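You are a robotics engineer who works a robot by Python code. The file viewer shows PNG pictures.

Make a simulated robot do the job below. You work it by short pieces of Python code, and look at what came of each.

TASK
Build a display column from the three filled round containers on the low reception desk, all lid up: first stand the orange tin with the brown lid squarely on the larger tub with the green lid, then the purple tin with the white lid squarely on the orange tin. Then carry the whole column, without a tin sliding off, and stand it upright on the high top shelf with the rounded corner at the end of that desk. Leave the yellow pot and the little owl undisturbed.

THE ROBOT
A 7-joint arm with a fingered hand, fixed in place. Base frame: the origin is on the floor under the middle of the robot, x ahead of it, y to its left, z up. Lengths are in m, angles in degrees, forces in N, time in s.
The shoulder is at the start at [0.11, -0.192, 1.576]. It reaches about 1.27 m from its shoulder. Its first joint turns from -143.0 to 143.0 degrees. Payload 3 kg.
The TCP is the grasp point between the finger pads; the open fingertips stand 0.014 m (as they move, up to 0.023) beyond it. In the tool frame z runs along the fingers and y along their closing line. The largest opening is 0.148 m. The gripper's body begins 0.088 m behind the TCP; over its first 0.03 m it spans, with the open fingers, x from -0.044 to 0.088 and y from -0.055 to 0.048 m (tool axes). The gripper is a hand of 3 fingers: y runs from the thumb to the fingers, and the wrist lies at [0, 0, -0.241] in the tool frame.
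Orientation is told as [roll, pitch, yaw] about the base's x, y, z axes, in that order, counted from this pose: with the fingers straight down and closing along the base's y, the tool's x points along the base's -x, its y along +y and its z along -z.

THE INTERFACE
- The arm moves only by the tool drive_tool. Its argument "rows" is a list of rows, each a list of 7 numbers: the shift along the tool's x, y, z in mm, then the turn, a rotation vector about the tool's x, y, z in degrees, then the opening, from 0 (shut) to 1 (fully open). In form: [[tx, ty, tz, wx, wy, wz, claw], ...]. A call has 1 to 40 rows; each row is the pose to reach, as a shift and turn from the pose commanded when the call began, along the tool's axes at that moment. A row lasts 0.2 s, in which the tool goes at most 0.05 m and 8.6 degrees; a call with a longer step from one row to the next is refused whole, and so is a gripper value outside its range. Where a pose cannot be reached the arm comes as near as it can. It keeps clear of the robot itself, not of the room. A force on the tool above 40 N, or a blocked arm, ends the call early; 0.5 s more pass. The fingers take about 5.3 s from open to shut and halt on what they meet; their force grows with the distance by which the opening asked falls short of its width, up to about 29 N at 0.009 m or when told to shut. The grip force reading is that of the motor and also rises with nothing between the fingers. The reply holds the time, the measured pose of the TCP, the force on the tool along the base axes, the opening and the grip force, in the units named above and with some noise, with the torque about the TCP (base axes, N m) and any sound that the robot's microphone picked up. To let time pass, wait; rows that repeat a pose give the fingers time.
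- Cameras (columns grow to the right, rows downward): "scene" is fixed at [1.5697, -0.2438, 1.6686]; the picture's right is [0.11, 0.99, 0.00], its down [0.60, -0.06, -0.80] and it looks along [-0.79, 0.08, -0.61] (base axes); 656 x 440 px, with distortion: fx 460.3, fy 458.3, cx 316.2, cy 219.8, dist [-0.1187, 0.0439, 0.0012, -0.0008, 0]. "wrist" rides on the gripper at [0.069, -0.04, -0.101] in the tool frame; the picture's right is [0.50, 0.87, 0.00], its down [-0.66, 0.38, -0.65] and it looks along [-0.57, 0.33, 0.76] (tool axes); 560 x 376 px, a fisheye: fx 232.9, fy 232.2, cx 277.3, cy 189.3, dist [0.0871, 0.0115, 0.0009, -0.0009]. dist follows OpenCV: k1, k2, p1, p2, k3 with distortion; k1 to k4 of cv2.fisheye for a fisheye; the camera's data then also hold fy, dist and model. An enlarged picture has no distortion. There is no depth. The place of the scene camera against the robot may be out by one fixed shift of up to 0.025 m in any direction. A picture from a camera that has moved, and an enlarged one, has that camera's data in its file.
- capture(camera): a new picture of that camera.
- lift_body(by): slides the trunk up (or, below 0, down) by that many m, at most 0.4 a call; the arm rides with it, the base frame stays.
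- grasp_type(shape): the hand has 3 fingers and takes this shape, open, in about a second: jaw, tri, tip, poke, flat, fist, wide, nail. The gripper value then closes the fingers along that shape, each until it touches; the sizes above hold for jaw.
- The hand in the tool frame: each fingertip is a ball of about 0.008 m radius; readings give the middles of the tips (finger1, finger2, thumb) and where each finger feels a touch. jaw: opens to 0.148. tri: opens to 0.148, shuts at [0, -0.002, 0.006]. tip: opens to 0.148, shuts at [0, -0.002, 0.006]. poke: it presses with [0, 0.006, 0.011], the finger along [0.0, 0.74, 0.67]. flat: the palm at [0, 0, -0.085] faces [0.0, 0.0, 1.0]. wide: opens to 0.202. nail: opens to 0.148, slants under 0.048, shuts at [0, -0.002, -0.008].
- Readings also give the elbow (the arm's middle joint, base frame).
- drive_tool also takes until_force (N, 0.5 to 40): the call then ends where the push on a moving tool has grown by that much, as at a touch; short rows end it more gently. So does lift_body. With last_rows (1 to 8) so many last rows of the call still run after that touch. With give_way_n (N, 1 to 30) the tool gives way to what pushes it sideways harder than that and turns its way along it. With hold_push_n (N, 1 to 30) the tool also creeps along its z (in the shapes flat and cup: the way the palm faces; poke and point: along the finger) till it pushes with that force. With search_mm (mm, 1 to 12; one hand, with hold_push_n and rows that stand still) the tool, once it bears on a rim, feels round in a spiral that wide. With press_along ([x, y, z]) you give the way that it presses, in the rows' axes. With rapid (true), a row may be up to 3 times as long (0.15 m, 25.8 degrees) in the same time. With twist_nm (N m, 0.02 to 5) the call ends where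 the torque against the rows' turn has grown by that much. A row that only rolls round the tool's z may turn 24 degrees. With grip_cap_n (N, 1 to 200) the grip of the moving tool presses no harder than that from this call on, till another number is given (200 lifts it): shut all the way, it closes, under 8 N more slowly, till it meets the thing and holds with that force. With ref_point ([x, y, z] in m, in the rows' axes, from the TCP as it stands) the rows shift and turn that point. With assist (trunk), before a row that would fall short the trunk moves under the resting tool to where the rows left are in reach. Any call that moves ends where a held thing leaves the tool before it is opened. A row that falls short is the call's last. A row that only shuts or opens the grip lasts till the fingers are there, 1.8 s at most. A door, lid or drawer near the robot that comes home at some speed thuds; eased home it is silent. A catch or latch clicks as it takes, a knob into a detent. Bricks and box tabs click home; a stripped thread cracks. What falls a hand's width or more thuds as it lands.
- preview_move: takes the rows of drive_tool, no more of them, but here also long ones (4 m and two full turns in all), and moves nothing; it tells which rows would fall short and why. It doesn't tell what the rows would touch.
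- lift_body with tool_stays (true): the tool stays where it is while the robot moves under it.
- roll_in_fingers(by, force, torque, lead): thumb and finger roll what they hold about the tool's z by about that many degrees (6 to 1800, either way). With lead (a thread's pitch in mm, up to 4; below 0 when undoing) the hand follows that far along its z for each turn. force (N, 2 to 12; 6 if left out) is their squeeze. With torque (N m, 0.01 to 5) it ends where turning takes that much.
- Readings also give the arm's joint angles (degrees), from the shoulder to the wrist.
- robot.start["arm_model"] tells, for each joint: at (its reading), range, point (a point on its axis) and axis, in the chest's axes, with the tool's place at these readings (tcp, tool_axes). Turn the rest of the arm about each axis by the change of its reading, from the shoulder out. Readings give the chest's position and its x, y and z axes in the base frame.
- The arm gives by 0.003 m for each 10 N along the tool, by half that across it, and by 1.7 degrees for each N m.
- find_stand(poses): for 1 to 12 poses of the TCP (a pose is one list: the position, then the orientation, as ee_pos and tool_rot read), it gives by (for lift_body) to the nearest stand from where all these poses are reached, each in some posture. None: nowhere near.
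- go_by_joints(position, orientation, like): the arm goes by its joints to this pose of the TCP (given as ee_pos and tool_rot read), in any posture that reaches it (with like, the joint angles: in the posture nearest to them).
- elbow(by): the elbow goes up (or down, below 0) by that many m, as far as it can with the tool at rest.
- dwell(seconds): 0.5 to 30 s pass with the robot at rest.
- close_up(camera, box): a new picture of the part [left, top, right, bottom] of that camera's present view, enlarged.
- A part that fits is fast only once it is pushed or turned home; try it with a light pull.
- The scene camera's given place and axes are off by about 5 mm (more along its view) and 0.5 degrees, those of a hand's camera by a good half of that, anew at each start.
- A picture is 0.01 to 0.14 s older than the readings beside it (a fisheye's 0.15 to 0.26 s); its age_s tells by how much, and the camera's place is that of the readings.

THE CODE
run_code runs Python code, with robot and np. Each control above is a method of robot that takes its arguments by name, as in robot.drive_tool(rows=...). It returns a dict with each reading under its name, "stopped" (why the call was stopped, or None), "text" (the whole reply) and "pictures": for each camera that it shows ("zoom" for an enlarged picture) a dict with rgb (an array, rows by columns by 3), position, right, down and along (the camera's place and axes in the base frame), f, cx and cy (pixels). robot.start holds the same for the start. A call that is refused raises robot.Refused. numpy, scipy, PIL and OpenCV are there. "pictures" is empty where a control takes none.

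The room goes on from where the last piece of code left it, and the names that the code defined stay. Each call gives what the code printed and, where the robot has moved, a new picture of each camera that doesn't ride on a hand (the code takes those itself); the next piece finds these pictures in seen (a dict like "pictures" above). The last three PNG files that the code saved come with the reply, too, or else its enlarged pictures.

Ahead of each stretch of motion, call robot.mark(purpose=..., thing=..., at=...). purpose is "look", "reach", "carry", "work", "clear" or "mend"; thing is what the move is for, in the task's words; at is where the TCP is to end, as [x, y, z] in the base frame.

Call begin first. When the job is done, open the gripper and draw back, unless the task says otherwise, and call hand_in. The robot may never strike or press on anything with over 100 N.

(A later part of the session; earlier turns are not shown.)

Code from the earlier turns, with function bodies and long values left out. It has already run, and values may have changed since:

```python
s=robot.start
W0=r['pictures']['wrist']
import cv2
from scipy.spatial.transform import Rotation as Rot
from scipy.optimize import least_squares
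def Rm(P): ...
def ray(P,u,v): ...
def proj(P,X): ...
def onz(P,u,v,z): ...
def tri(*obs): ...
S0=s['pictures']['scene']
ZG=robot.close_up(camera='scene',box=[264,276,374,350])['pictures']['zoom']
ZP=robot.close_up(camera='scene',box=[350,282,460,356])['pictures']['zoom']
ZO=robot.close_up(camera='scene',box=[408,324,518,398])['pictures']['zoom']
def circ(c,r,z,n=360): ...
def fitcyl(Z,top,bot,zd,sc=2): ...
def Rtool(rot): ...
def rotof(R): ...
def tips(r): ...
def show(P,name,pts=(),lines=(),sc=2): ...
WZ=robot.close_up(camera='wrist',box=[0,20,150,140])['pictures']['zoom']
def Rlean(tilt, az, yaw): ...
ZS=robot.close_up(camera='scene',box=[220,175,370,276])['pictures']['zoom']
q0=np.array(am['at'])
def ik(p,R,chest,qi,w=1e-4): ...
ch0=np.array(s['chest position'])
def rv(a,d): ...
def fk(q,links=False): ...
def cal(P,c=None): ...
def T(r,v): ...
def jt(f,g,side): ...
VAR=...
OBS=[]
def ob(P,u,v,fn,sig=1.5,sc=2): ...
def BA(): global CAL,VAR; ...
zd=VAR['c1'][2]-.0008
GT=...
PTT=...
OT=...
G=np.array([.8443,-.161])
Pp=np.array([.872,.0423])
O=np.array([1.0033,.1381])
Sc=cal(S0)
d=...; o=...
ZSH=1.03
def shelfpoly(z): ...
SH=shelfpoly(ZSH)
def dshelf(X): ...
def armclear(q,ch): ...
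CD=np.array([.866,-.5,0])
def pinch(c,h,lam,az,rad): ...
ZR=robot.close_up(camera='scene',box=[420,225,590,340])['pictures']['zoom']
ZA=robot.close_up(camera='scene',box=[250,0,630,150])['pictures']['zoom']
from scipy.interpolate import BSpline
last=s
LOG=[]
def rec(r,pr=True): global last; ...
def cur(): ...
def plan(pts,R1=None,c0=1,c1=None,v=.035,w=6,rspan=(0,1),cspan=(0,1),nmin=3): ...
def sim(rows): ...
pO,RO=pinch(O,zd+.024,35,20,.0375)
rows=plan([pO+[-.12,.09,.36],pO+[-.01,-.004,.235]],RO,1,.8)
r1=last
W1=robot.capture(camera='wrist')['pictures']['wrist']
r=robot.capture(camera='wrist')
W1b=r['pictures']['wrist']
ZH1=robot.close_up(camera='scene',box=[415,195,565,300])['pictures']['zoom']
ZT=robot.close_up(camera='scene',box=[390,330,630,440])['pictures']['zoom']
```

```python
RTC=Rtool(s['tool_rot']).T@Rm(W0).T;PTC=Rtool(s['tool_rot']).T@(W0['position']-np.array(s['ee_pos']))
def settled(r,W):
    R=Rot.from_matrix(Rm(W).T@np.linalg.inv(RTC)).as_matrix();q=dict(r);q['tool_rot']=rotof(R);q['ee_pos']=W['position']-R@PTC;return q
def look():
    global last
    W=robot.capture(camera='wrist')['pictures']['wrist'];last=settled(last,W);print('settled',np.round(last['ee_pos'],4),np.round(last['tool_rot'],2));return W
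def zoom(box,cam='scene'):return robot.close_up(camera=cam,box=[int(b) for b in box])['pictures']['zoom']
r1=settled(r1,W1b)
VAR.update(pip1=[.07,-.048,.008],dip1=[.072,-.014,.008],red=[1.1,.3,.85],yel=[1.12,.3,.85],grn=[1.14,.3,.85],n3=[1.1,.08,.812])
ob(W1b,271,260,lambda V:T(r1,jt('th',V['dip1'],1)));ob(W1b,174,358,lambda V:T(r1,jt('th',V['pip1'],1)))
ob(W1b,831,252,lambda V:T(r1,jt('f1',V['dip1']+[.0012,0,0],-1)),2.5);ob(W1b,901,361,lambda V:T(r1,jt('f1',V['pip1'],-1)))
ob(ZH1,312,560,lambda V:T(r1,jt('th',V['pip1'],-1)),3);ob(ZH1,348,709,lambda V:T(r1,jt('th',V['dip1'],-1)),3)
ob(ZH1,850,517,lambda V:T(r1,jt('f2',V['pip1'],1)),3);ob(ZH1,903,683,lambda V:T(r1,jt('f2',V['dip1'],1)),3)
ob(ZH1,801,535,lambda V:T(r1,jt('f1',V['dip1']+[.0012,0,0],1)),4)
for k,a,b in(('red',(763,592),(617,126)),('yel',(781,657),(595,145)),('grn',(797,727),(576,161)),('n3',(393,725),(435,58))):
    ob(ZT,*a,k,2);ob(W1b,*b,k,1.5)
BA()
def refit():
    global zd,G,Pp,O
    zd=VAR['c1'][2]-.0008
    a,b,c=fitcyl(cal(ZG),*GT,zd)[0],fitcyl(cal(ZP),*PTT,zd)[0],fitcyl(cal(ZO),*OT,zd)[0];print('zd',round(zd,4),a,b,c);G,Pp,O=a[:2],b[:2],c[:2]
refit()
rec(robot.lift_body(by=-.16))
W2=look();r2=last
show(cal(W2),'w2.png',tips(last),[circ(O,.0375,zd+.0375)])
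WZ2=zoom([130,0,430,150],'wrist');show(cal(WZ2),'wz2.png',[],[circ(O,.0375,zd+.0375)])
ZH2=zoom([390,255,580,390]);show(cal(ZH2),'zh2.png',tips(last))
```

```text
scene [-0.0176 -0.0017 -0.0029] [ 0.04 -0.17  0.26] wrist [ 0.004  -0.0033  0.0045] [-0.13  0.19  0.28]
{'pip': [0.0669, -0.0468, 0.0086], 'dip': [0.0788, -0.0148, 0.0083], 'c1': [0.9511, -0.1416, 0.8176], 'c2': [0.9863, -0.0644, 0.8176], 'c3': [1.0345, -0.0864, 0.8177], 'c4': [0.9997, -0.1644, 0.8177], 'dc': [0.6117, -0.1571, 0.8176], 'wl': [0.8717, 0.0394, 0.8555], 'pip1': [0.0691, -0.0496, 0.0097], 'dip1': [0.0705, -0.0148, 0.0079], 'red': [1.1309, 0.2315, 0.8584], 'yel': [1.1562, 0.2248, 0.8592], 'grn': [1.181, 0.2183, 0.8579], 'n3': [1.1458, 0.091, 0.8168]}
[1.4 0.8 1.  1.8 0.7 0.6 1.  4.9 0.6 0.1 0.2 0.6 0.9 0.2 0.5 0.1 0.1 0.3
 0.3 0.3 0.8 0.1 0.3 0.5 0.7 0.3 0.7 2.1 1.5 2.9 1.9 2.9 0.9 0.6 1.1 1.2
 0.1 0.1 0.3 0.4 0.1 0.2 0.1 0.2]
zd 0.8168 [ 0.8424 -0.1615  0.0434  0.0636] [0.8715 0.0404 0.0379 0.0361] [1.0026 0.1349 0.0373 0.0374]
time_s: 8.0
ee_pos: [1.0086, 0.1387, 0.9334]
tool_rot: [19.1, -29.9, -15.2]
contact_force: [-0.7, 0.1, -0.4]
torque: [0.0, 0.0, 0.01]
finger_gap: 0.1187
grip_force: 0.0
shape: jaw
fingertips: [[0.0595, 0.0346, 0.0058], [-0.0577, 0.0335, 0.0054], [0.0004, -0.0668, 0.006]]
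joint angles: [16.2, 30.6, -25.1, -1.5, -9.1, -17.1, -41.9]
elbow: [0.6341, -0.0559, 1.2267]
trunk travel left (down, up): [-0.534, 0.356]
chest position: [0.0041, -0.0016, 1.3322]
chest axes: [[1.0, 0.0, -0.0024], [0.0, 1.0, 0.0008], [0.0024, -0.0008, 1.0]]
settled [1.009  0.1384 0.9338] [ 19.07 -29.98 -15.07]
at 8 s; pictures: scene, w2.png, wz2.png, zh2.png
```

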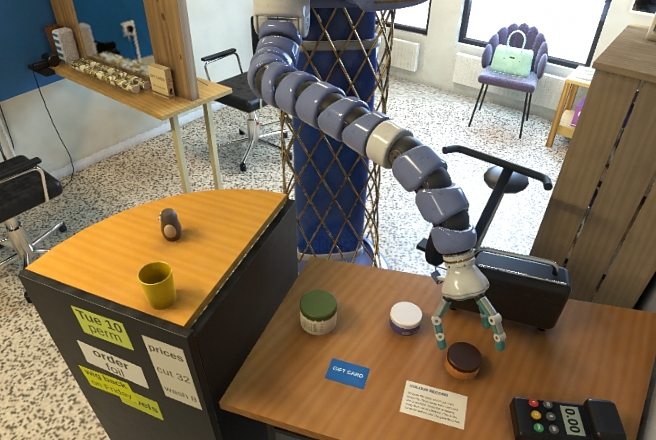

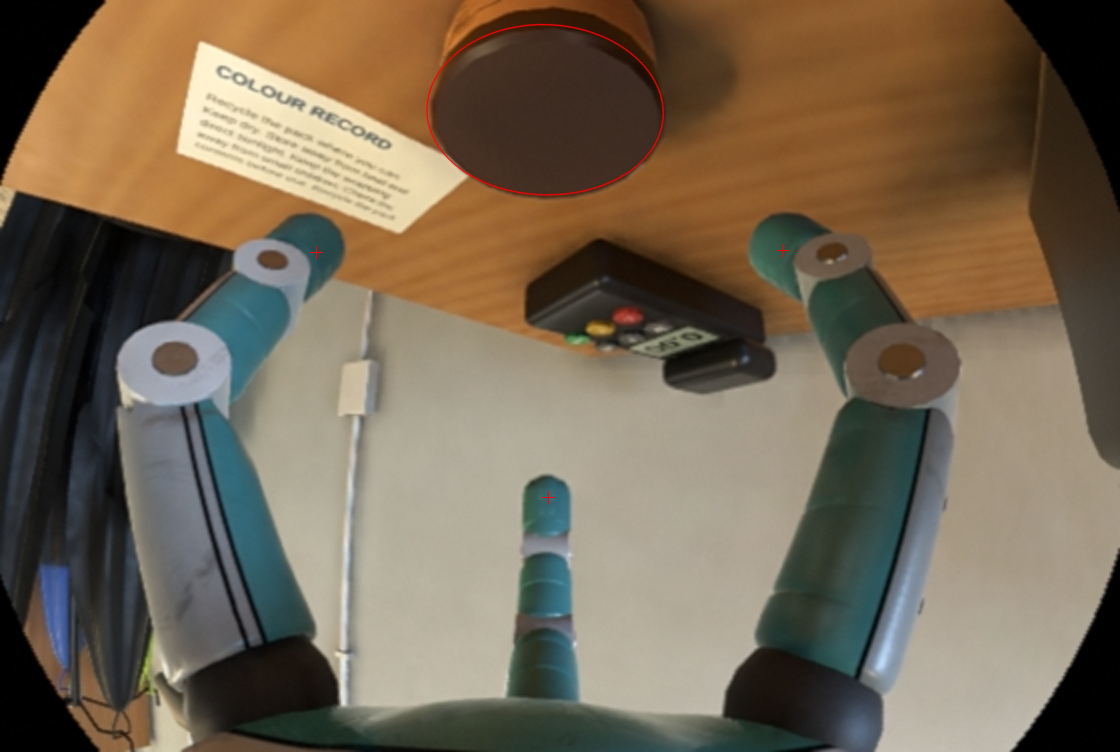

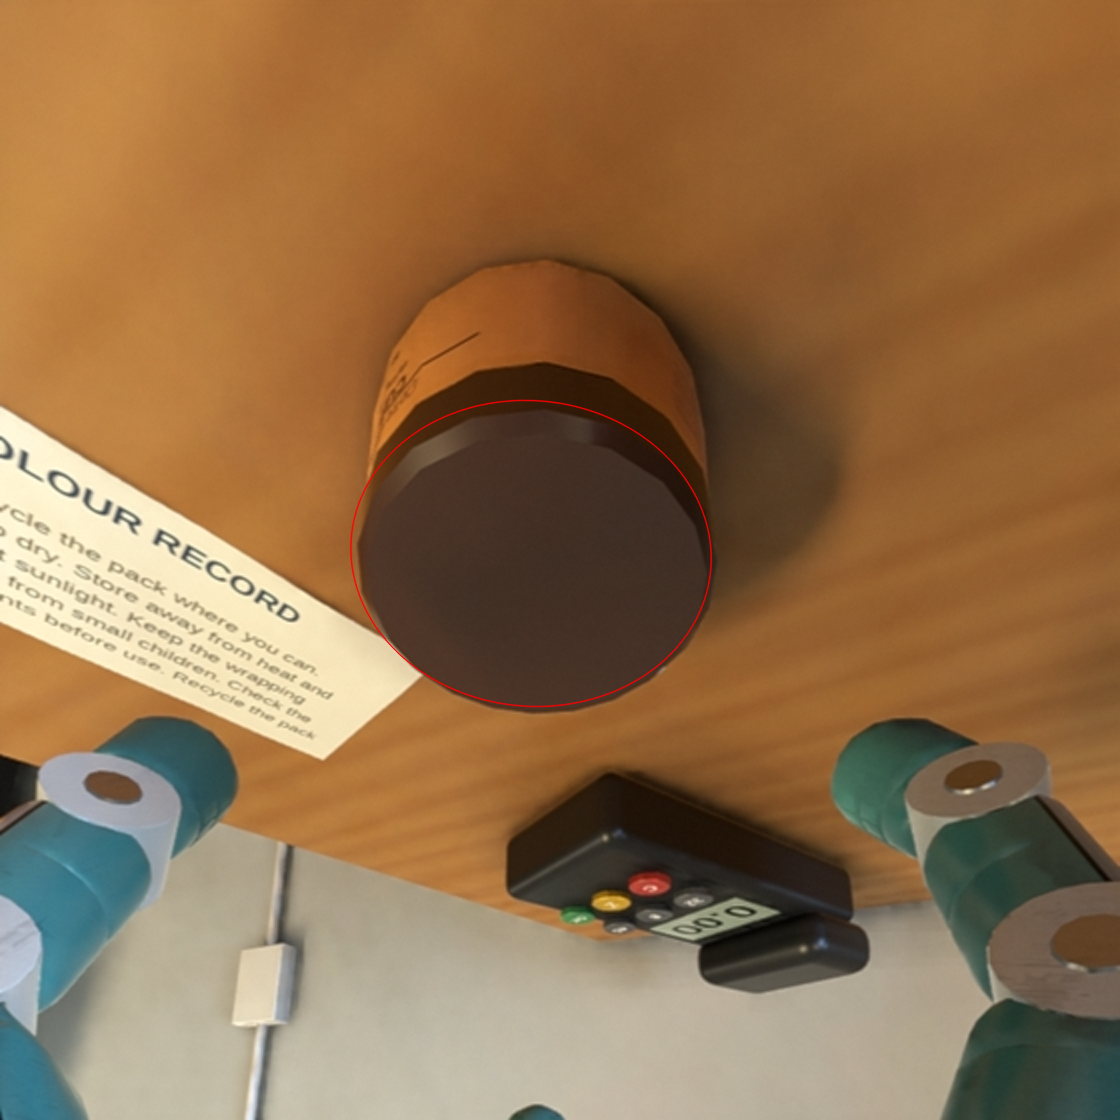

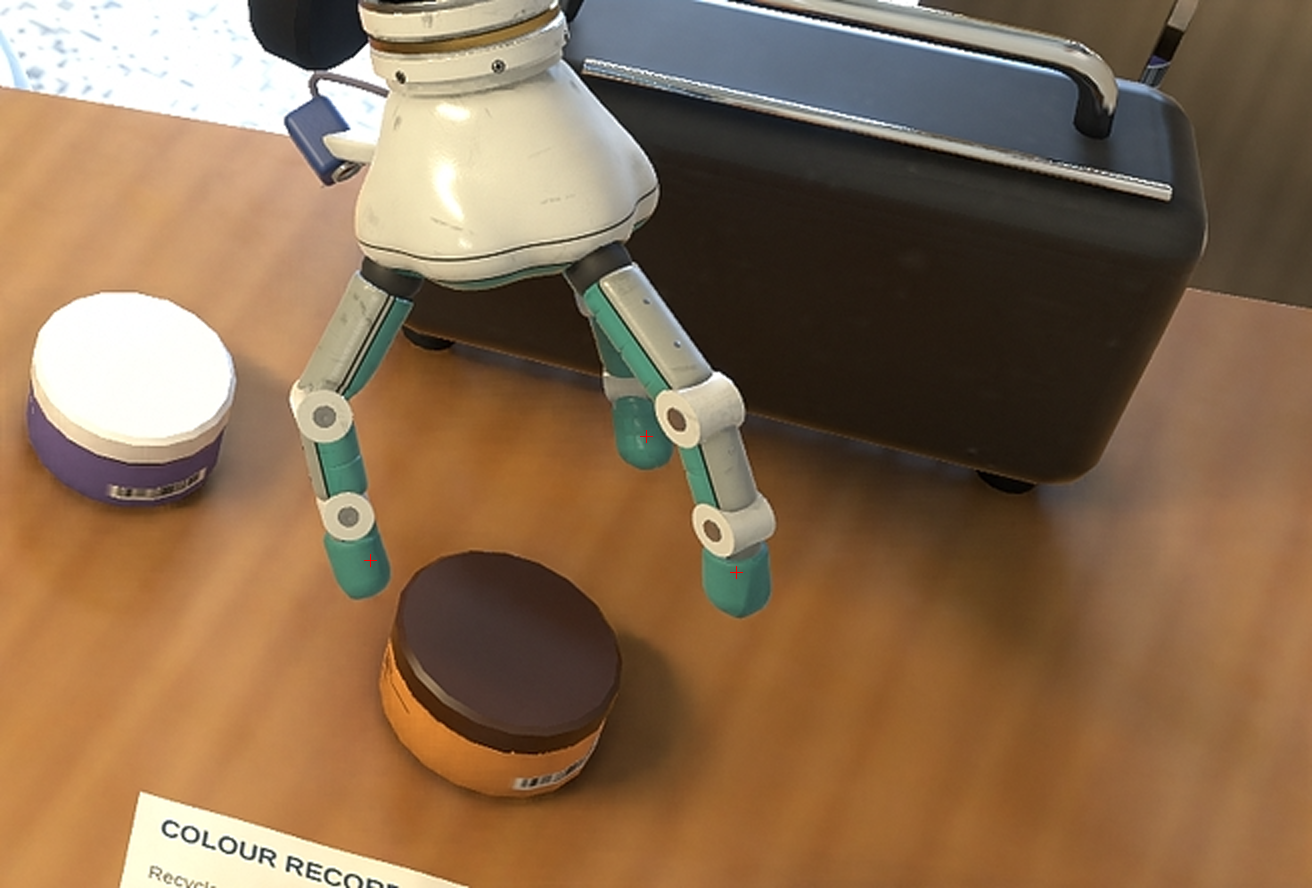

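```python
VAR.update(n1=[1.07,-.01,.817],n2=[1.08,.11,.817],n4=[1.12,-.03,.817],ol=[1.003,.135,.857])
for k,a,b in(('n1',(88,455),(200,41)),('n4',(53,621),(177,151))):ob(ZT,*a,k,2);ob(W2,*b,k,1.5)
del VAR['n2']
ob(WZ2,324,760,'n3',1.5);ob(WZ2,650,886,'red',2);ob(WZ2,612,903,'yel',2);ob(WZ2,578,919,'grn',2)
ob(ZH2,324,416,lambda V:T(r2,jt('th',V['pip1'],-1)),3);ob(ZH2,348,516,lambda V:T(r2,jt('th',V['dip1'],-1)),3)
ob(ZH2,677,419,lambda V:T(r2,jt('f2',V['pip1'],1)),3);ob(ZH2,712,530,lambda V:T(r2,jt('f2',V['dip1'],1)),3)
del VAR['ol']
for i in (4,5,6,7,12,13,14):OBS[i]=(*OBS[i][:3],OBS[i][3]*3)
BA();refit()
top=[(358,545),(372,490),(400,455),(436,428),(484,411),(540,408),(596,418),(642,440),(679,470),(705,512),(717,560),(712,600)]
bot=[(392,345),(425,302),(480,269),(545,260),(610,276),(662,316),(693,370)]
print(fitcyl(cal(WZ2),top,bot,zd))
```

```text
scene [-0.0196 -0.0005 -0.0114] [-0.3  -0.27  0.33] wrist [ 0.0038 -0.0039  0.0042] [-0.12  0.11  0.25]
{'pip': [0.0671, -0.047, 0.0097], 'dip': [0.0789, -0.0151, 0.0091], 'c1': [0.9488, -0.1385, 0.8191], 'c2': [0.9839, -0.0619, 0.8191], 'c3': [1.0319, -0.0838, 0.8191], 'c4': [0.9973, -0.1612, 0.8191], 'dc': [0.6103, -0.1536, 0.8191], 'wl': [0.8699, 0.0413, 0.8568], 'pip1': [0.0694, -0.0496, 0.0105], 'dip1': [0.0705, -0.015, 0.0087], 'red': [1.1281, 0.2313, 0.8601], 'yel': [1.1531, 0.2249, 0.8605], 'grn': [1.1782, 0.2178, 0.8604], 'n3': [1.1431, 0.0918, 0.8196], 'n1': [1.0207, 0.0087, 0.8193], 'n4': [1.0896, -0.0237, 0.8186]}
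[1.4 0.9 1.  1.2 0.3 0.4 0.6 1.8 0.4 0.2 0.3 0.7 0.3 0.2 0.1 0.  0.1 0.3
 0.4 0.4 0.8 0.1 0.3 0.6 0.8 0.2 0.4 1.4 1.4 3.2 2.6 2.  1.7 0.9 0.9 1.
 0.  0.9 0.1 1.2 0.2 0.7 0.1 0.5 0.1 0.1 0.1 0.1 0.3 0.7 0.5 0.7 0.5 0.8
 0.9 0.9]
zd 0.8183 [ 0.8407 -0.1583  0.0431  0.0627] [0.8694 0.0425 0.0377 0.0356] [1.0001 0.1361 0.037  0.0369]
(array([1.0019, 0.1358, 0.0375, 0.0369]), np.float64(0.0004))
at 8 s; pictures: none, as the robot has not moved
```

```python
O=np.array([1.0013,.1359])
pO,RO=pinch(O,zd+.024,35,20,.0372)
rows=plan([pO+[0,0,.04],pO],RO,.8,.73,v=.018)
sim(rows)
robot.mark(purpose='reach',thing='orange tin with the brown lid',at=pO.tolist())
rec(robot.drive_tool(rows=rows))
W3=look();r3=last;print(pO,tips(last),tips(last)[[0,2]].mean(0))
show(cal(W3),'w3.png',tips(last),[circ(O,.0372,zd+.037)])
ZH3=zoom([400,280,550,390]);show(cal(ZH3),'zh3.png',tips(last))
```

```text
rows 6 arm axis to shelf 0.205 err 0.0 q [  6.  28. -18.  -2. -11. -15. -45.]
every row is in reach
fingertips at the last pose, as now bent (base frame): [[0.974, 0.189, 0.837], [1.072, 0.161, 0.895], [1.014, 0.079, 0.837]]
time_s: 9.8
ee_pos: [1.0177, 0.1411, 0.8622]
tool_rot: [19.7, -29.5, -15.4]
contact_force: [0.5, 0.1, 0.3]
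torque: [0.01, -0.01, -0.03]
finger_gap: 0.1085
grip_force: 0.1
shape: jaw
fingertips: [[0.0538, 0.0308, 0.0057], [-0.0534, 0.0311, 0.0065], [-0.0001, -0.0619, 0.0058]]
joint angles: [7.6, 28.5, -18.9, -1.7, -11.0, -15.1, -45.2]
elbow: [0.6434, -0.039, 1.1757]
joints allow a turn about the tool's z of: [230.0, -120.0]
trunk travel left (down, up): [-0.534, 0.356]
chest position: [0.0041, -0.0015, 1.3322]
chest axes: [[1.0, 0.0, -0.0024], [0.0, 1.0, 0.0007], [0.0024, -0.0007, 1.0]]
settled [1.019  0.1417 0.8626] [ 19.54 -29.51 -15.15]
[1.01815372 0.14203461 0.86217237] [[0.97955262 0.18446637 0.84040009]
 [1.07005814 0.16053876 0.89263792]
 [1.01679927 0.08391321 0.83988949]] [0.99817594 0.13418979 0.84014479]
at 10 s; pictures: scene, w3.png, zh3.png
```

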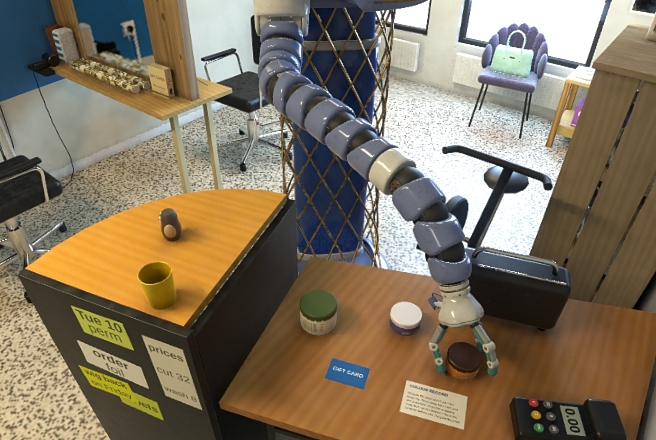

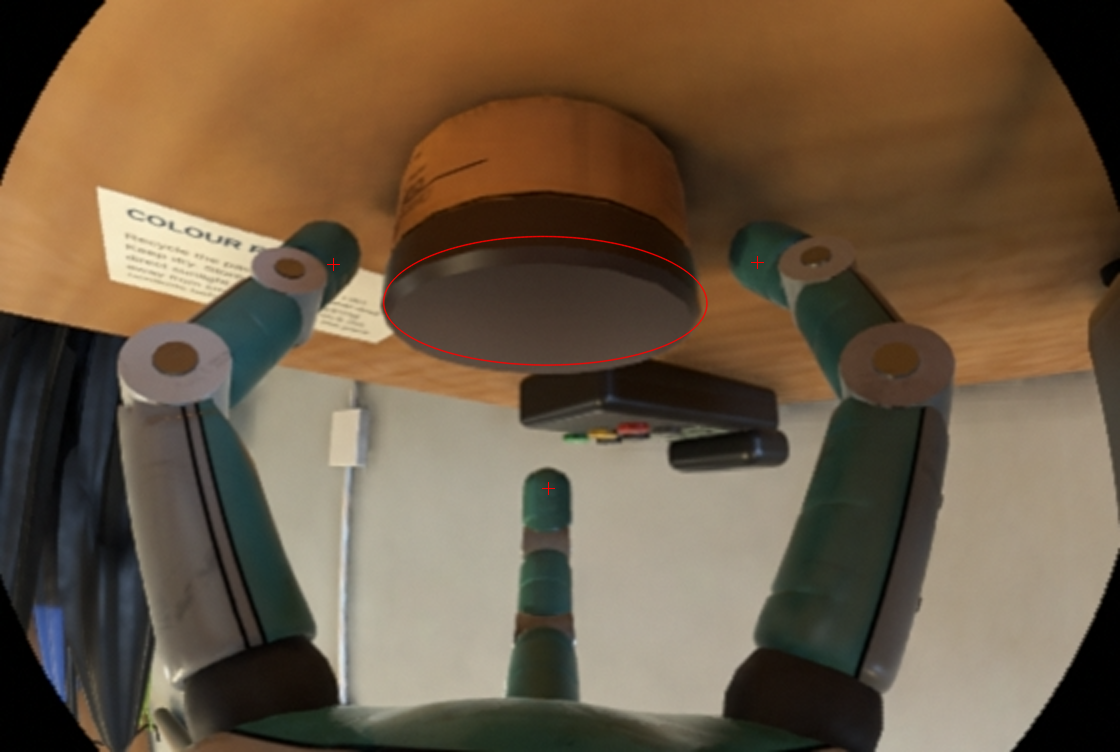

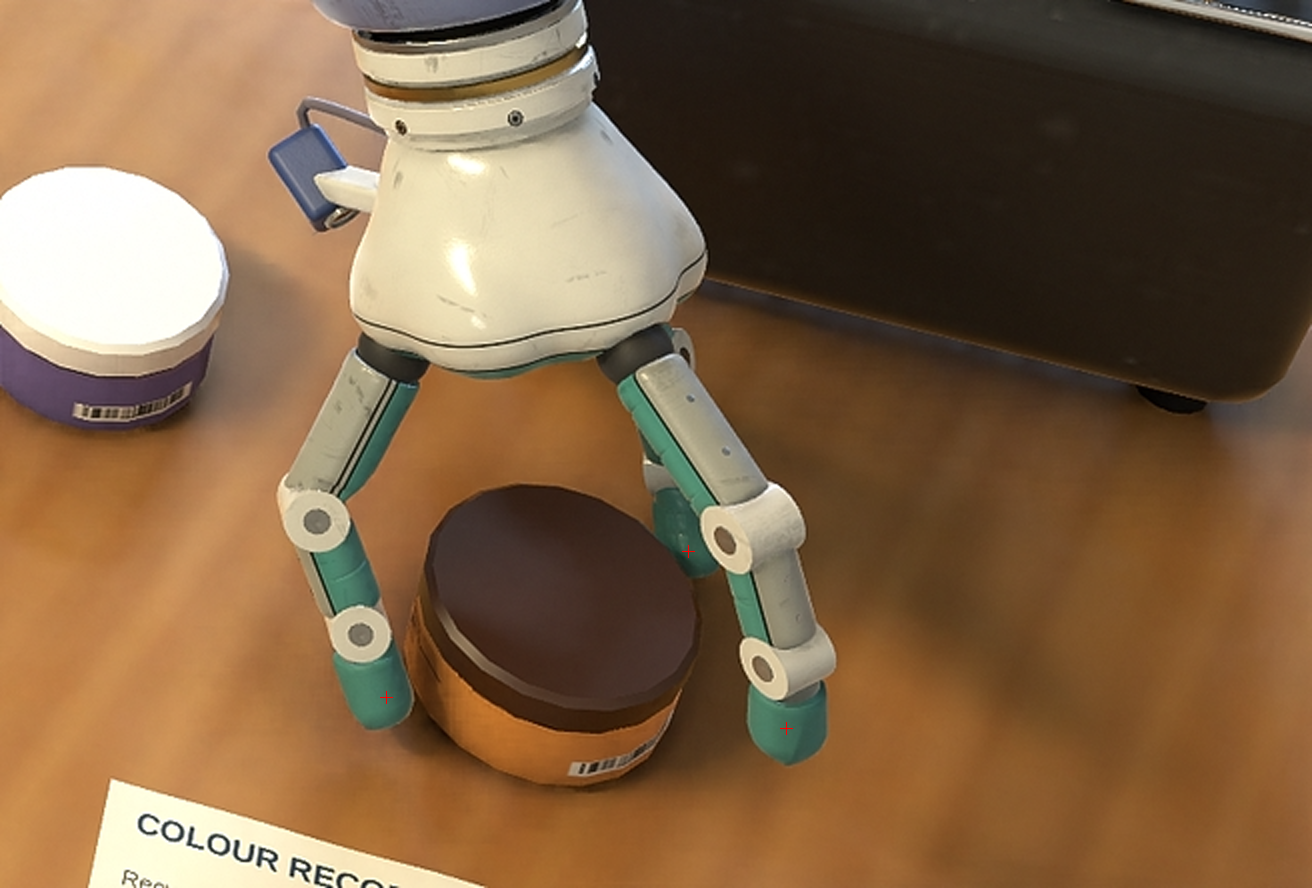

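```python
rec(robot.drive_tool(rows=[[0,0,0,0,0,0,.53]],grip_cap_n=16))
W4=look();r4=last;print(tips(last),tips(last)[[0,2]].mean(0),np.linalg.norm(tips(last)[0]-tips(last)[2]))
show(cal(W4),'w4.png',tips(last),[circ(O,.0372,zd+.037)])
ZH4=zoom([400,280,550,390]);show(cal(ZH4),'zh4.png',tips(last))
```

```text
time_s: 11.2
ee_pos: [1.0178, 0.1416, 0.8621]
tool_rot: [19.7, -29.5, -15.4]
contact_force: [0.5, 0.3, -0.1]
mean force: [-0.1, 0.11, 0.23]
torque: [-0.01, -0.01, -0.01]
finger_gap: 0.0724
grip_force: 3.2
shape: jaw
fingertips: [[0.0381, 0.0232, 0.0068], [-0.0264, 0.0145, 0.0046], [-0.0003, -0.0505, 0.0051]]
touch: [[0.0353, 0.0189, 0.0074], -, [0.0042, -0.045, 0.0063]]
joint angles: [7.6, 28.5, -18.9, -1.7, -11.1, -15.1, -45.2]
elbow: [0.6434, -0.039, 1.1757]
joints allow a turn about the tool's z of: [230.0, -120.0]
trunk travel left (down, up): [-0.534, 0.356]
chest position: [0.0041, -0.0015, 1.3322]
chest axes: [[1.0, 0.0, -0.0024], [0.0, 1.0, 0.0007], [0.0024, -0.0007, 1.0]]
settled [1.019  0.1422 0.8626] [ 19.55 -29.57 -15.15]
[[0.99271852 0.17437791 0.84500297]
 [1.04493347 0.15098828 0.87610448]
 [1.01764549 0.09509003 0.84389871]] [1.00518201 0.13473397 0.84445084] 0.08312123675692032
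at 11 s; pictures: scene, w4.png, zh4.png
```

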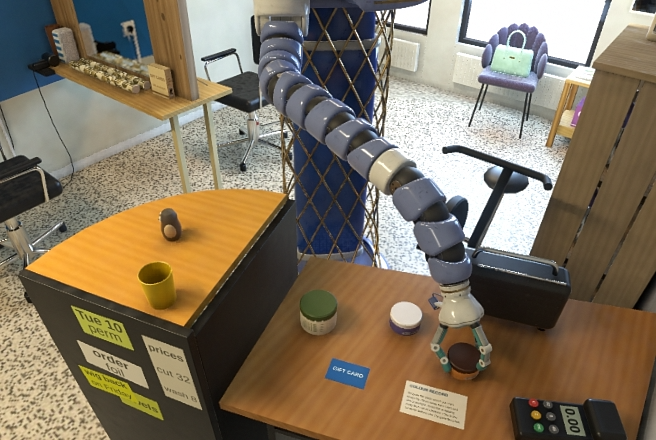

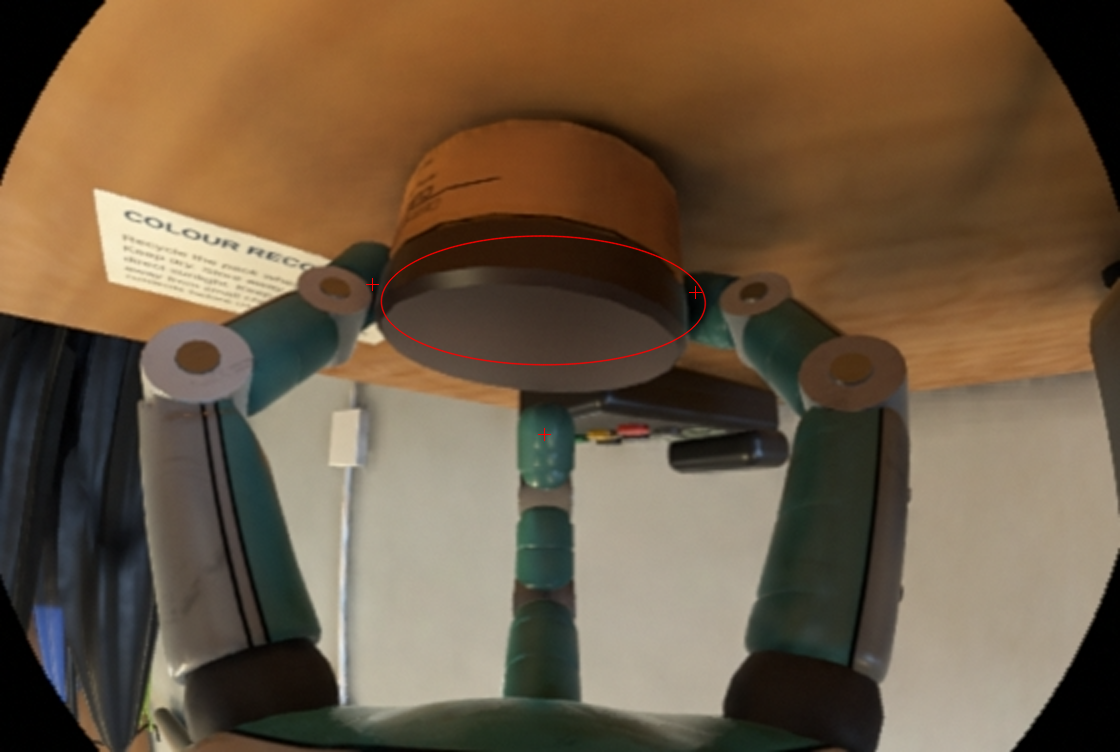

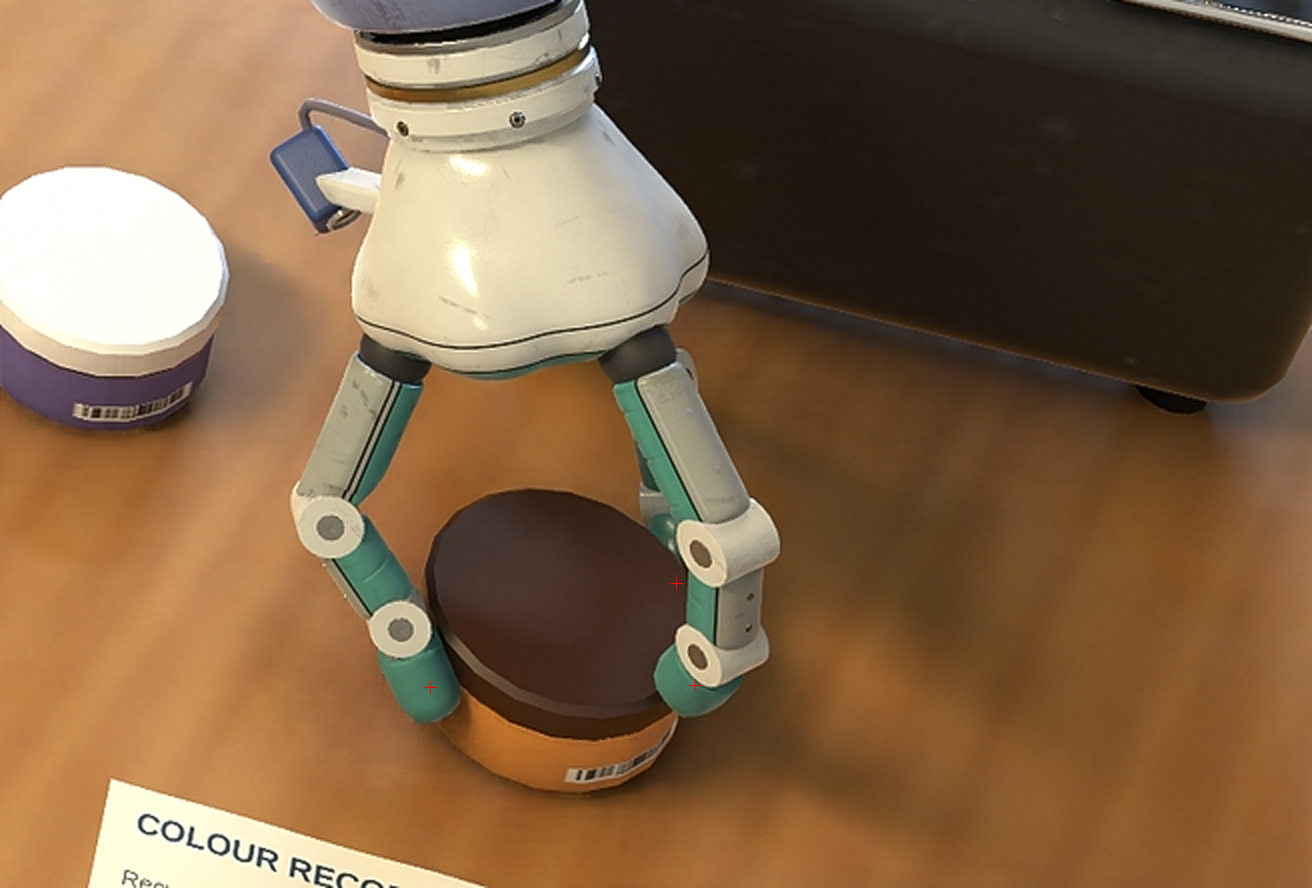

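```python
robot.mark(purpose='carry',thing='orange tin with the brown lid',at=[G[0]+.015,G[1]-.007,zd+.11])
p,R=cur()
rows=plan([p+[-.006,-.003,.03]],None,.53,v=.008)
rec(robot.drive_tool(rows=rows))
W5=look();r5=last
WZ5=zoom([150,30,400,230],'wrist');show(cal(WZ5),'wz5.png',tips(last))
ZH5=zoom([410,305,520,385]);show(cal(ZH5),'zh5.png',tips(last))
```

```text
time_s: 12.9
ee_pos: [1.01, 0.1396, 0.8905]
tool_rot: [19.7, -29.5, -15.4]
contact_force: [-0.4, 0.3, -1.0]
torque: [0.01, -0.07, 0.01]
finger_gap: 0.0773
grip_force: 0.8
shape: jaw
fingertips: [[0.0381, 0.0228, 0.0059], [-0.0336, 0.0191, 0.0051], [0.0001, -0.0504, 0.0068]]
touch: [[0.0358, 0.018, 0.0072], -, [0.0037, -0.0453, 0.0068]]
joint angles: [13.0, 29.8, -22.8, -2.3, -10.1, -15.4, -42.7]
elbow: [0.6391, -0.0528, 1.1996]
joints allow a turn about the tool's z of: [230.0, -130.0]
trunk travel left (down, up): [-0.534, 0.356]
chest position: [0.0042, -0.0015, 1.3322]
chest axes: [[1.0, 0.0001, -0.0025], [0.0, 1.0, 0.0007], [0.0025, -0.0007, 1.0]]
settled [1.0119 0.14   0.8912] [ 19.74 -29.71 -15.32]
at 13 s; pictures: scene, wz5.png, zh5.png
```

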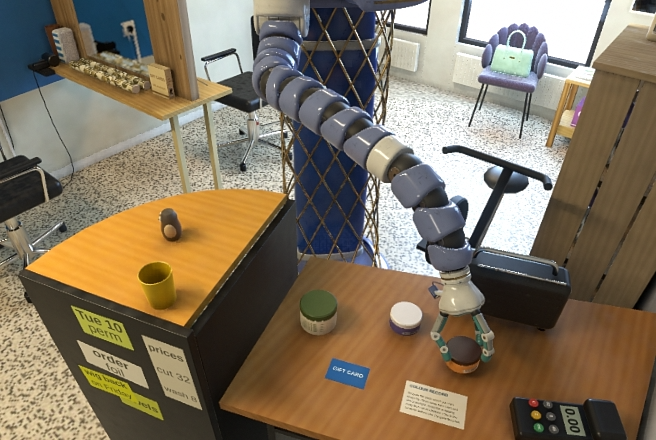

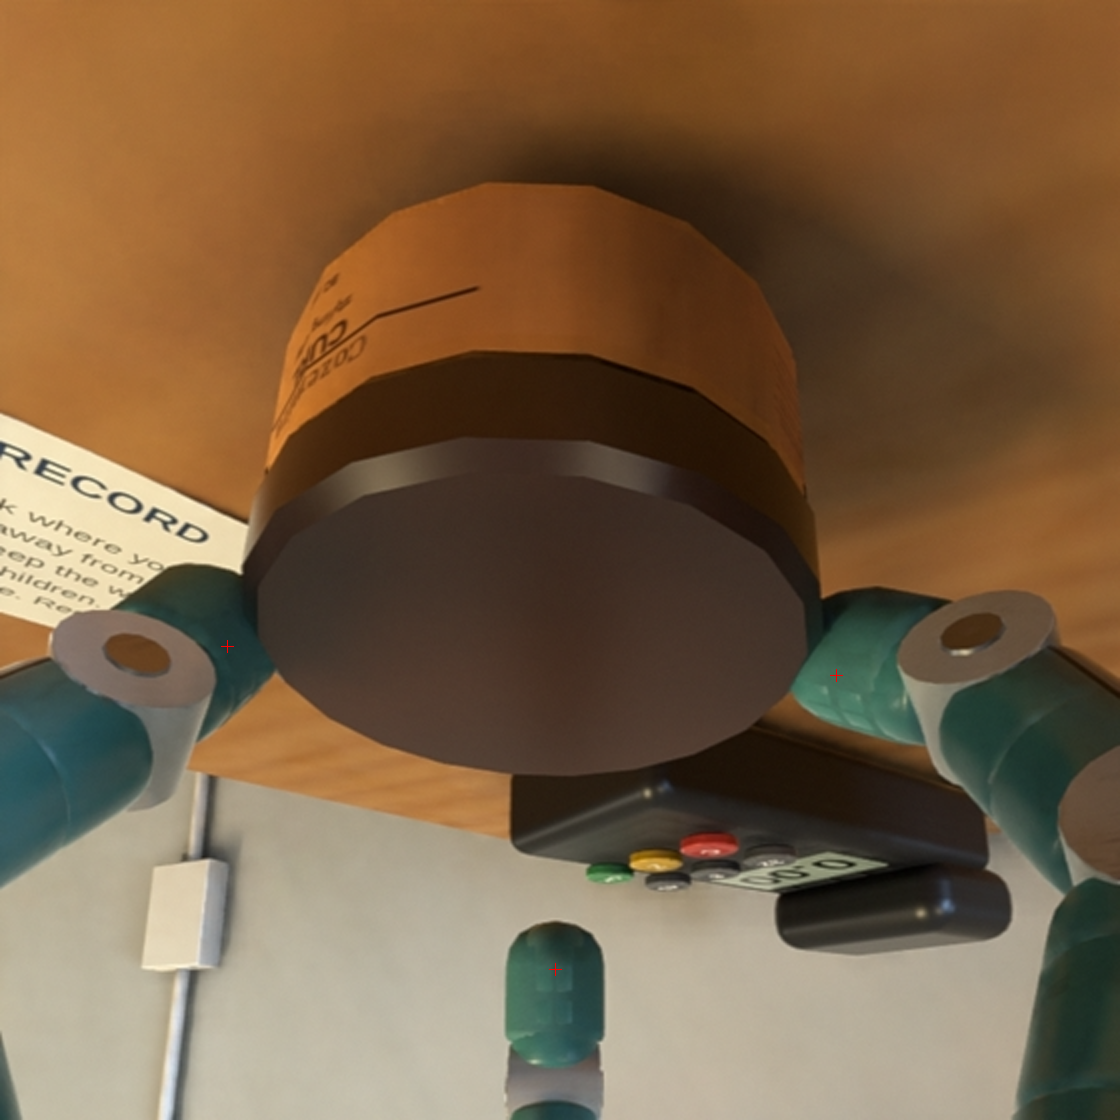

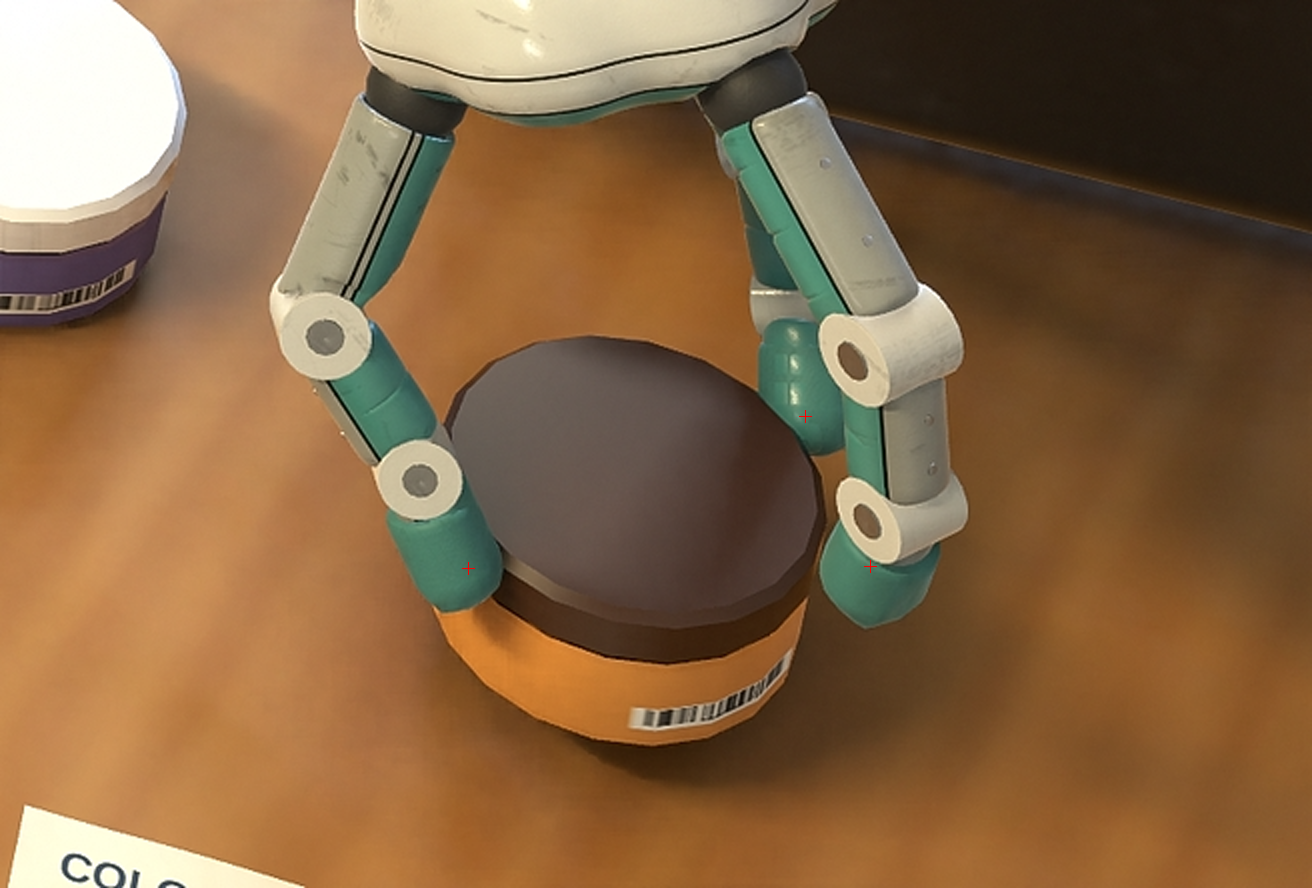

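```python
def ring(c,n,r,h,N=240):
    n=np.array(n)/np.linalg.norm(n);a=np.cross([0,1,0],n);a/=np.linalg.norm(a);b=np.cross(n,a);t=np.linspace(0,2*np.pi,N,endpoint=False)
    return np.array(c)+n*h+r*(np.outer(np.cos(t),a)+np.outer(np.sin(t),b))
def dpoly(U,p):
    A=U;B=np.roll(U,-1,0);d=B-A;t=np.clip(((p-A)*d).sum(1)/(d*d).sum(1),0,1);e=p-(A+t[:,None]*d);i=np.argmin((e*e).sum(1));return np.sign(d[i,0]*e[i,1]-d[i,1]*e[i,0])*np.linalg.norm(e[i])
def fitpose(obs,c0,tilt=True,sc=2):
    # obs: (P, radius, height above base, pixels)
    def f(x):
        n=[x[3],x[4],1] if tilt else [0,0,1];e=[]
        for P,r,h,pts in obs:
            Uu=(proj(cal(P),ring(x[:3],n,r,h))+.5)*sc-.5;e+=[dpoly(Uu,np.array(p,float)) for p in pts]
        return e
    o=least_squares(f,[*c0,0,0],x_scale=[.01]*3+[.1]*2);return o.x[:3].round(4),np.degrees(np.arctan(o.x[3:])).round(1),np.sqrt(np.mean(o.fun**2)).round(1)
print(fitpose([(WZ5,.0372,.037,[(243,570),(278,510),(353,464),(468,437),(596,441),(698,472),(775,528),(820,594)]),(WZ5,.0368,.002,[(327,268),(390,212),(485,182),(595,186),(685,220),(755,280),(795,355)]),(ZH5,.0372,.037,[(545,600),(610,622),(680,629),(740,615),(790,585),(817,547),(826,500)]),(ZH5,.0368,.002,[(445,640),(480,683),(530,718),(592,740),(655,746),(715,735),(765,706),(795,668)])],[1.0,.135,.83]))
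print(T(last,[[0.0358, 0.018, 0.0072],[0.0037, -0.0453, 0.0068]]))
ch=np.array(last['chest position']);qn=np.array(last['joint angles'])
for dd in (0,.02,.03,.04,.05,.06):
    c=O-dd*np.array([np.cos(.3),np.sin(.3)])
    print(dd,c.round(3),np.linalg.norm(c-Pp).round(3),[(t,round(float(ik(np.r_[c,zd+.026],Rlean(t,20,-10),ch,qn)[1]),3)) for t in (6,9,12,15,18,21,24)])
print(onz(cal(ZR),247/2,625/2,zd),onz(cal(ZR),922/2,792/2,zd),onz(cal(ZR),190/2,550/2,zd+.025))
```

```text
(array([0.9984, 0.1339, 0.8368]), array([-4.9, -3.6]), np.float64(3.0))
[[0.98737922 0.16678098 0.87283212]
 [1.00853396 0.09907213 0.87049783]]
0 [1.001 0.136] 0.162 [(6, 0.059), (9, 0.049), (12, 0.039), (15, 0.029), (18, 0.019), (21, 0.009), (24, 0.0)]
0.02 [0.982 0.13 ] 0.143 [(6, 0.045), (9, 0.034), (12, 0.024), (15, 0.014), (18, 0.004), (21, 0.0), (24, 0.0)]
0.03 [0.973 0.127] 0.133 [(6, 0.037), (9, 0.027), (12, 0.016), (15, 0.006), (18, 0.0), (21, 0.0), (24, 0.0)]
0.04 [0.963 0.124] 0.124 [(6, 0.03), (9, 0.019), (12, 0.009), (15, 0.0), (18, 0.0), (21, 0.0), (24, 0.0)]
0.05 [0.954 0.121] 0.115 [(6, 0.023), (9, 0.012), (12, 0.002), (15, 0.0), (18, 0.0), (21, 0.0), (24, 0.0)]
0.06 [0.944 0.118] 0.106 [(6, 0.015), (9, 0.005), (12, 0.0), (15, 0.0), (18, 0.0), (21, 0.0), (24, 0.0)]
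[0.83798209 0.1737192  0.81828916] [0.92730866 0.3641613  0.81828916] [0.82543144 0.15369733 0.84328916]
at 13 s; pictures: none, as the robot has not moved
```

```python
p,R=cur()
dv=np.array([-.045,-.016,0])
tg=p+dv+[0,0,-.0195]
robot.mark(purpose='mend',thing='orange tin with the brown lid',at=tg.tolist())
rows=plan([p+[-.002,0,-.011],p+dv*.95+[0,0,-.011],tg],None,.505,.495,v=.012)
sim(rows)
rec(robot.drive_tool(rows=rows))
W6=look();r6=last
WZ6=zoom([150,30,400,230],'wrist');show(cal(WZ6),'wz6.png',tips(last))
ZH6=zoom([395,300,505,380]);show(cal(ZH6),'zh6.png',tips(last))
```

```text
rows 6 arm axis to shelf 0.21 err 0.0 q [ 24.  31. -31.  -5. -11. -13. -35.]
every row is in reach
fingertips at the last pose, as now bent (base frame): [[0.939, 0.155, 0.855], [0.999, 0.134, 0.889], [0.965, 0.075, 0.852]]
time_s: 14.7
ee_pos: [0.9664, 0.1236, 0.8717]
tool_rot: [19.7, -29.6, -15.4]
contact_force: [1.4, -0.6, 0.5]
torque: [0.0, 0.0, -0.01]
finger_gap: 0.0749
grip_force: 0.0
shape: jaw
fingertips: [[0.0391, 0.0264, 0.0062], [-0.0265, 0.0146, 0.0039], [0.0, -0.05, 0.0056]]
touch: [[0.0348, 0.0203, 0.0069], -, [0.0027, -0.0436, 0.0059]]
joint angles: [24.6, 32.4, -31.6, -5.7, -8.1, -12.4, -34.6]
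elbow: [0.6117, -0.0711, 1.2173]
joints allow a turn about the tool's z of: [220.0, -130.0]
trunk travel left (down, up): [-0.534, 0.356]
chest position: [0.0019, -0.0002, 1.3293]
chest axes: [[1.0, 0.0, -0.0022], [0.0, 1.0, 0.0008], [0.0022, -0.0008, 1.0]]
settled [0.9665 0.1235 0.8728] [ 19.68 -29.64 -15.21]
at 15 s; pictures: scene, wz6.png, zh6.png
```

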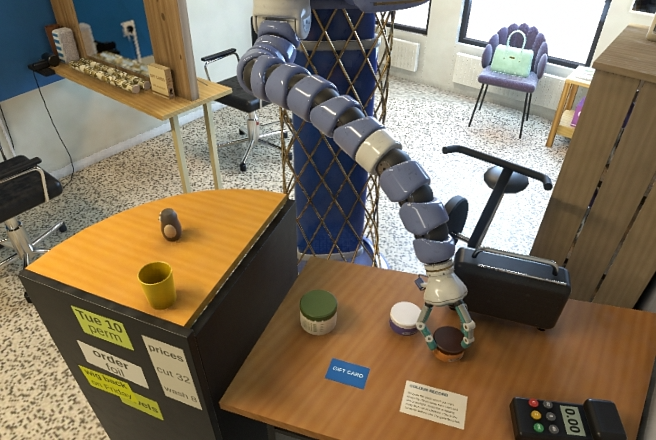

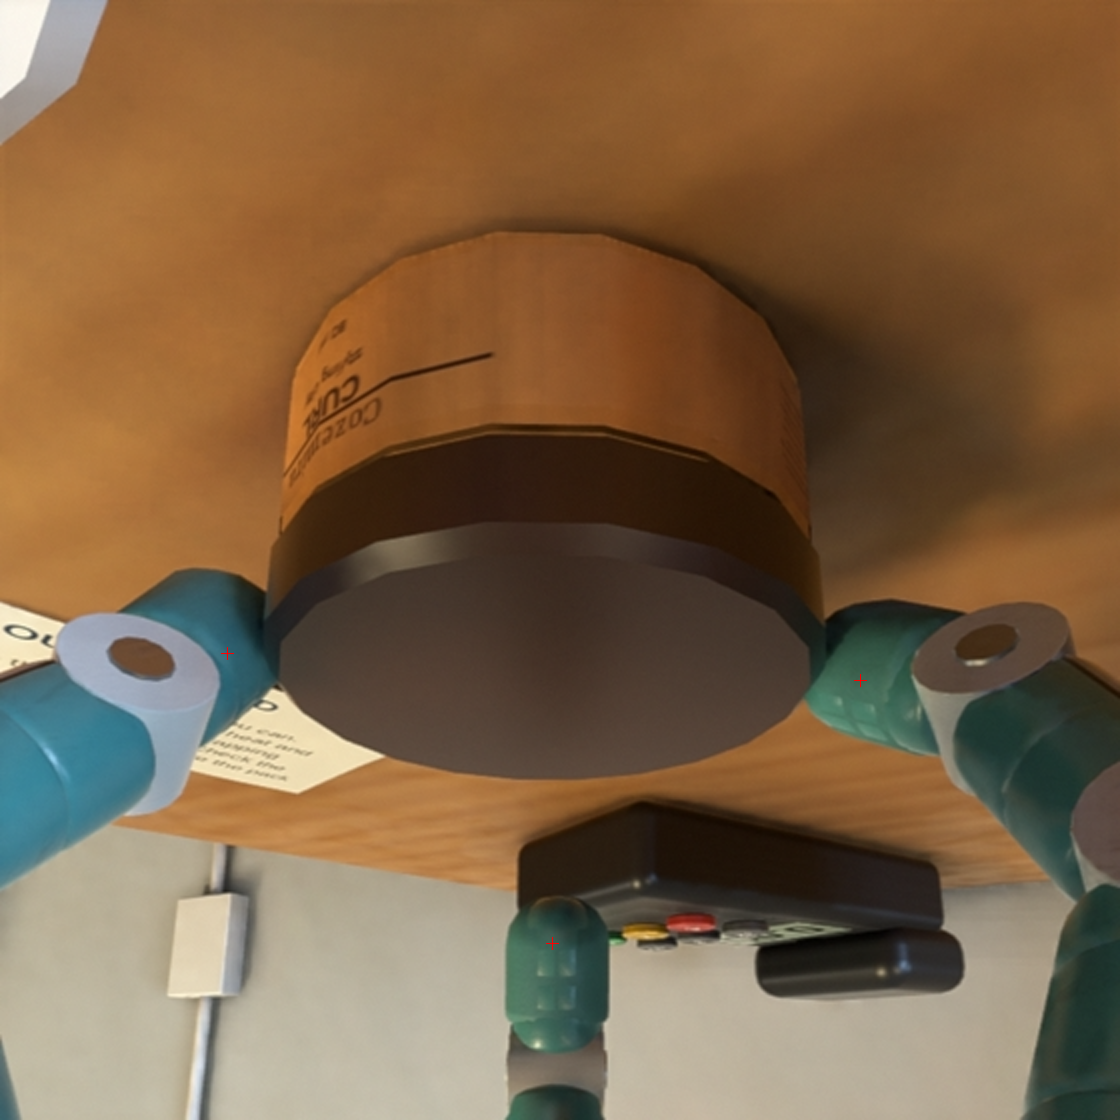

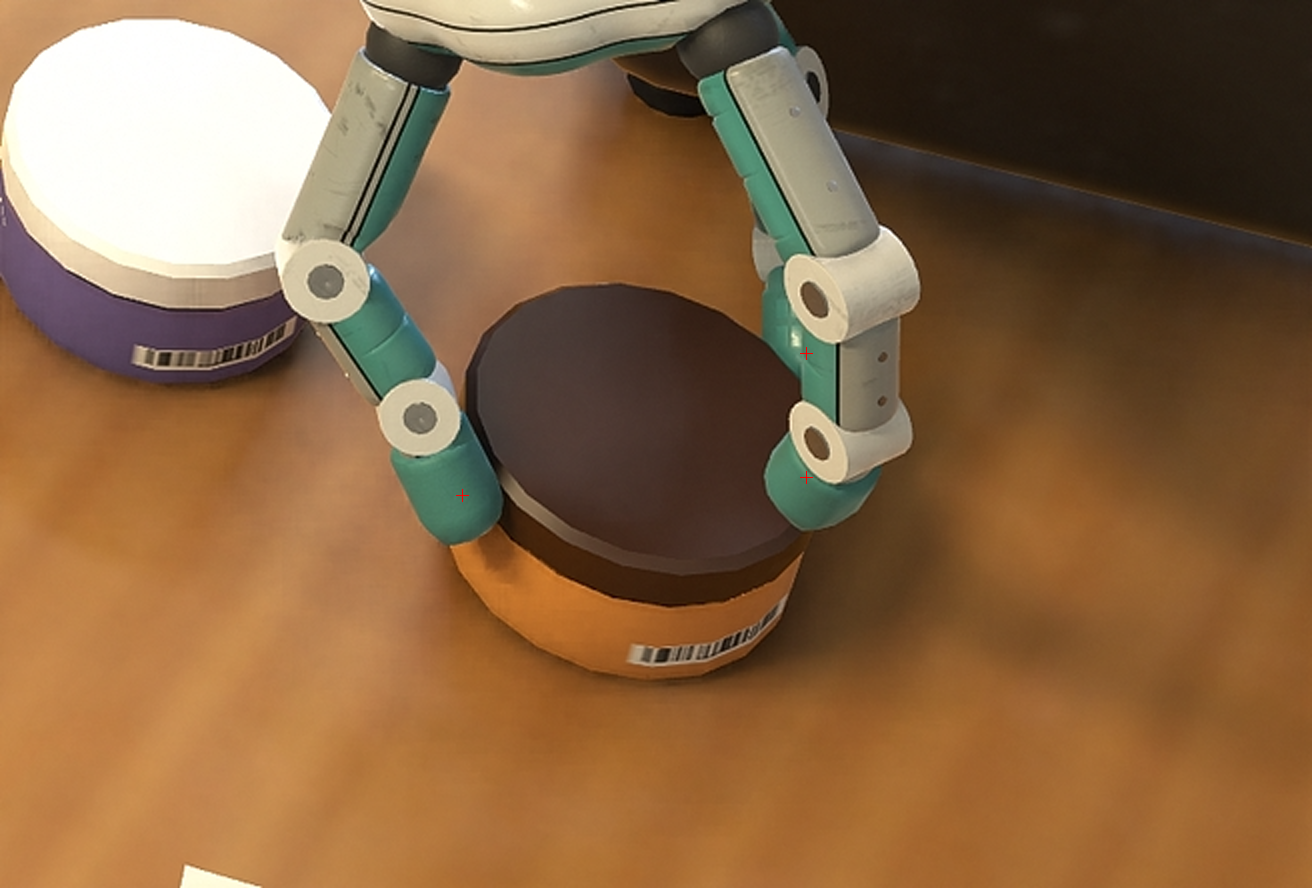

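```python
res=fitpose([(WZ6,.0372,.037,[(266,635),(300,582),(374,540),(485,522),(612,526),(710,548),(785,595),(825,640)]),(WZ6,.0368,.002,[(330,305),(400,256),(497,232),(605,235),(698,266),(765,318),(800,388)]),(ZH6,.0372,.037,[(540,525),(595,558),(660,575),(725,572),(780,553),(467,385)]),(ZH6,.0368,.002,[(458,565),(488,607),(532,648),(590,672),(650,680),(708,676),(755,652),(790,615)])],[.955,.118,.82]);print(res)
O2=res[0][:2]
R3=Rlean(14,20,-10);p3=np.r_[O2,zd+.0195]-R3@[0,0,.006]
print(ik(p3,R3,np.array(last['chest position']),np.array(last['joint angles'])))
rows=[[0,0,0,0,0,0,.66]]+plan([p3],R3,.68,.66,v=.012,w=4)
sim(rows)
```

```text
(array([0.954 , 0.1189, 0.8197]), array([ 0.3, -0.6]), np.float64(3.7))
(array([ -6.78671499,  28.85289781,  -9.2284585 ,  -0.28311783,
        -2.40706636, -23.92966675, -54.42588378]), np.float64(2.0926669587351776e-07))
rows 8 arm axis to shelf 0.214 err 0.0 q [ -7.  29.  -9.   0.  -3. -24. -54.]
every row is in reach
fingertips at the last pose, as now bent (base frame): [[0.92, 0.151, 0.832], [0.98, 0.128, 0.846], [0.945, 0.069, 0.831]]
at 15 s; pictures: scene
```

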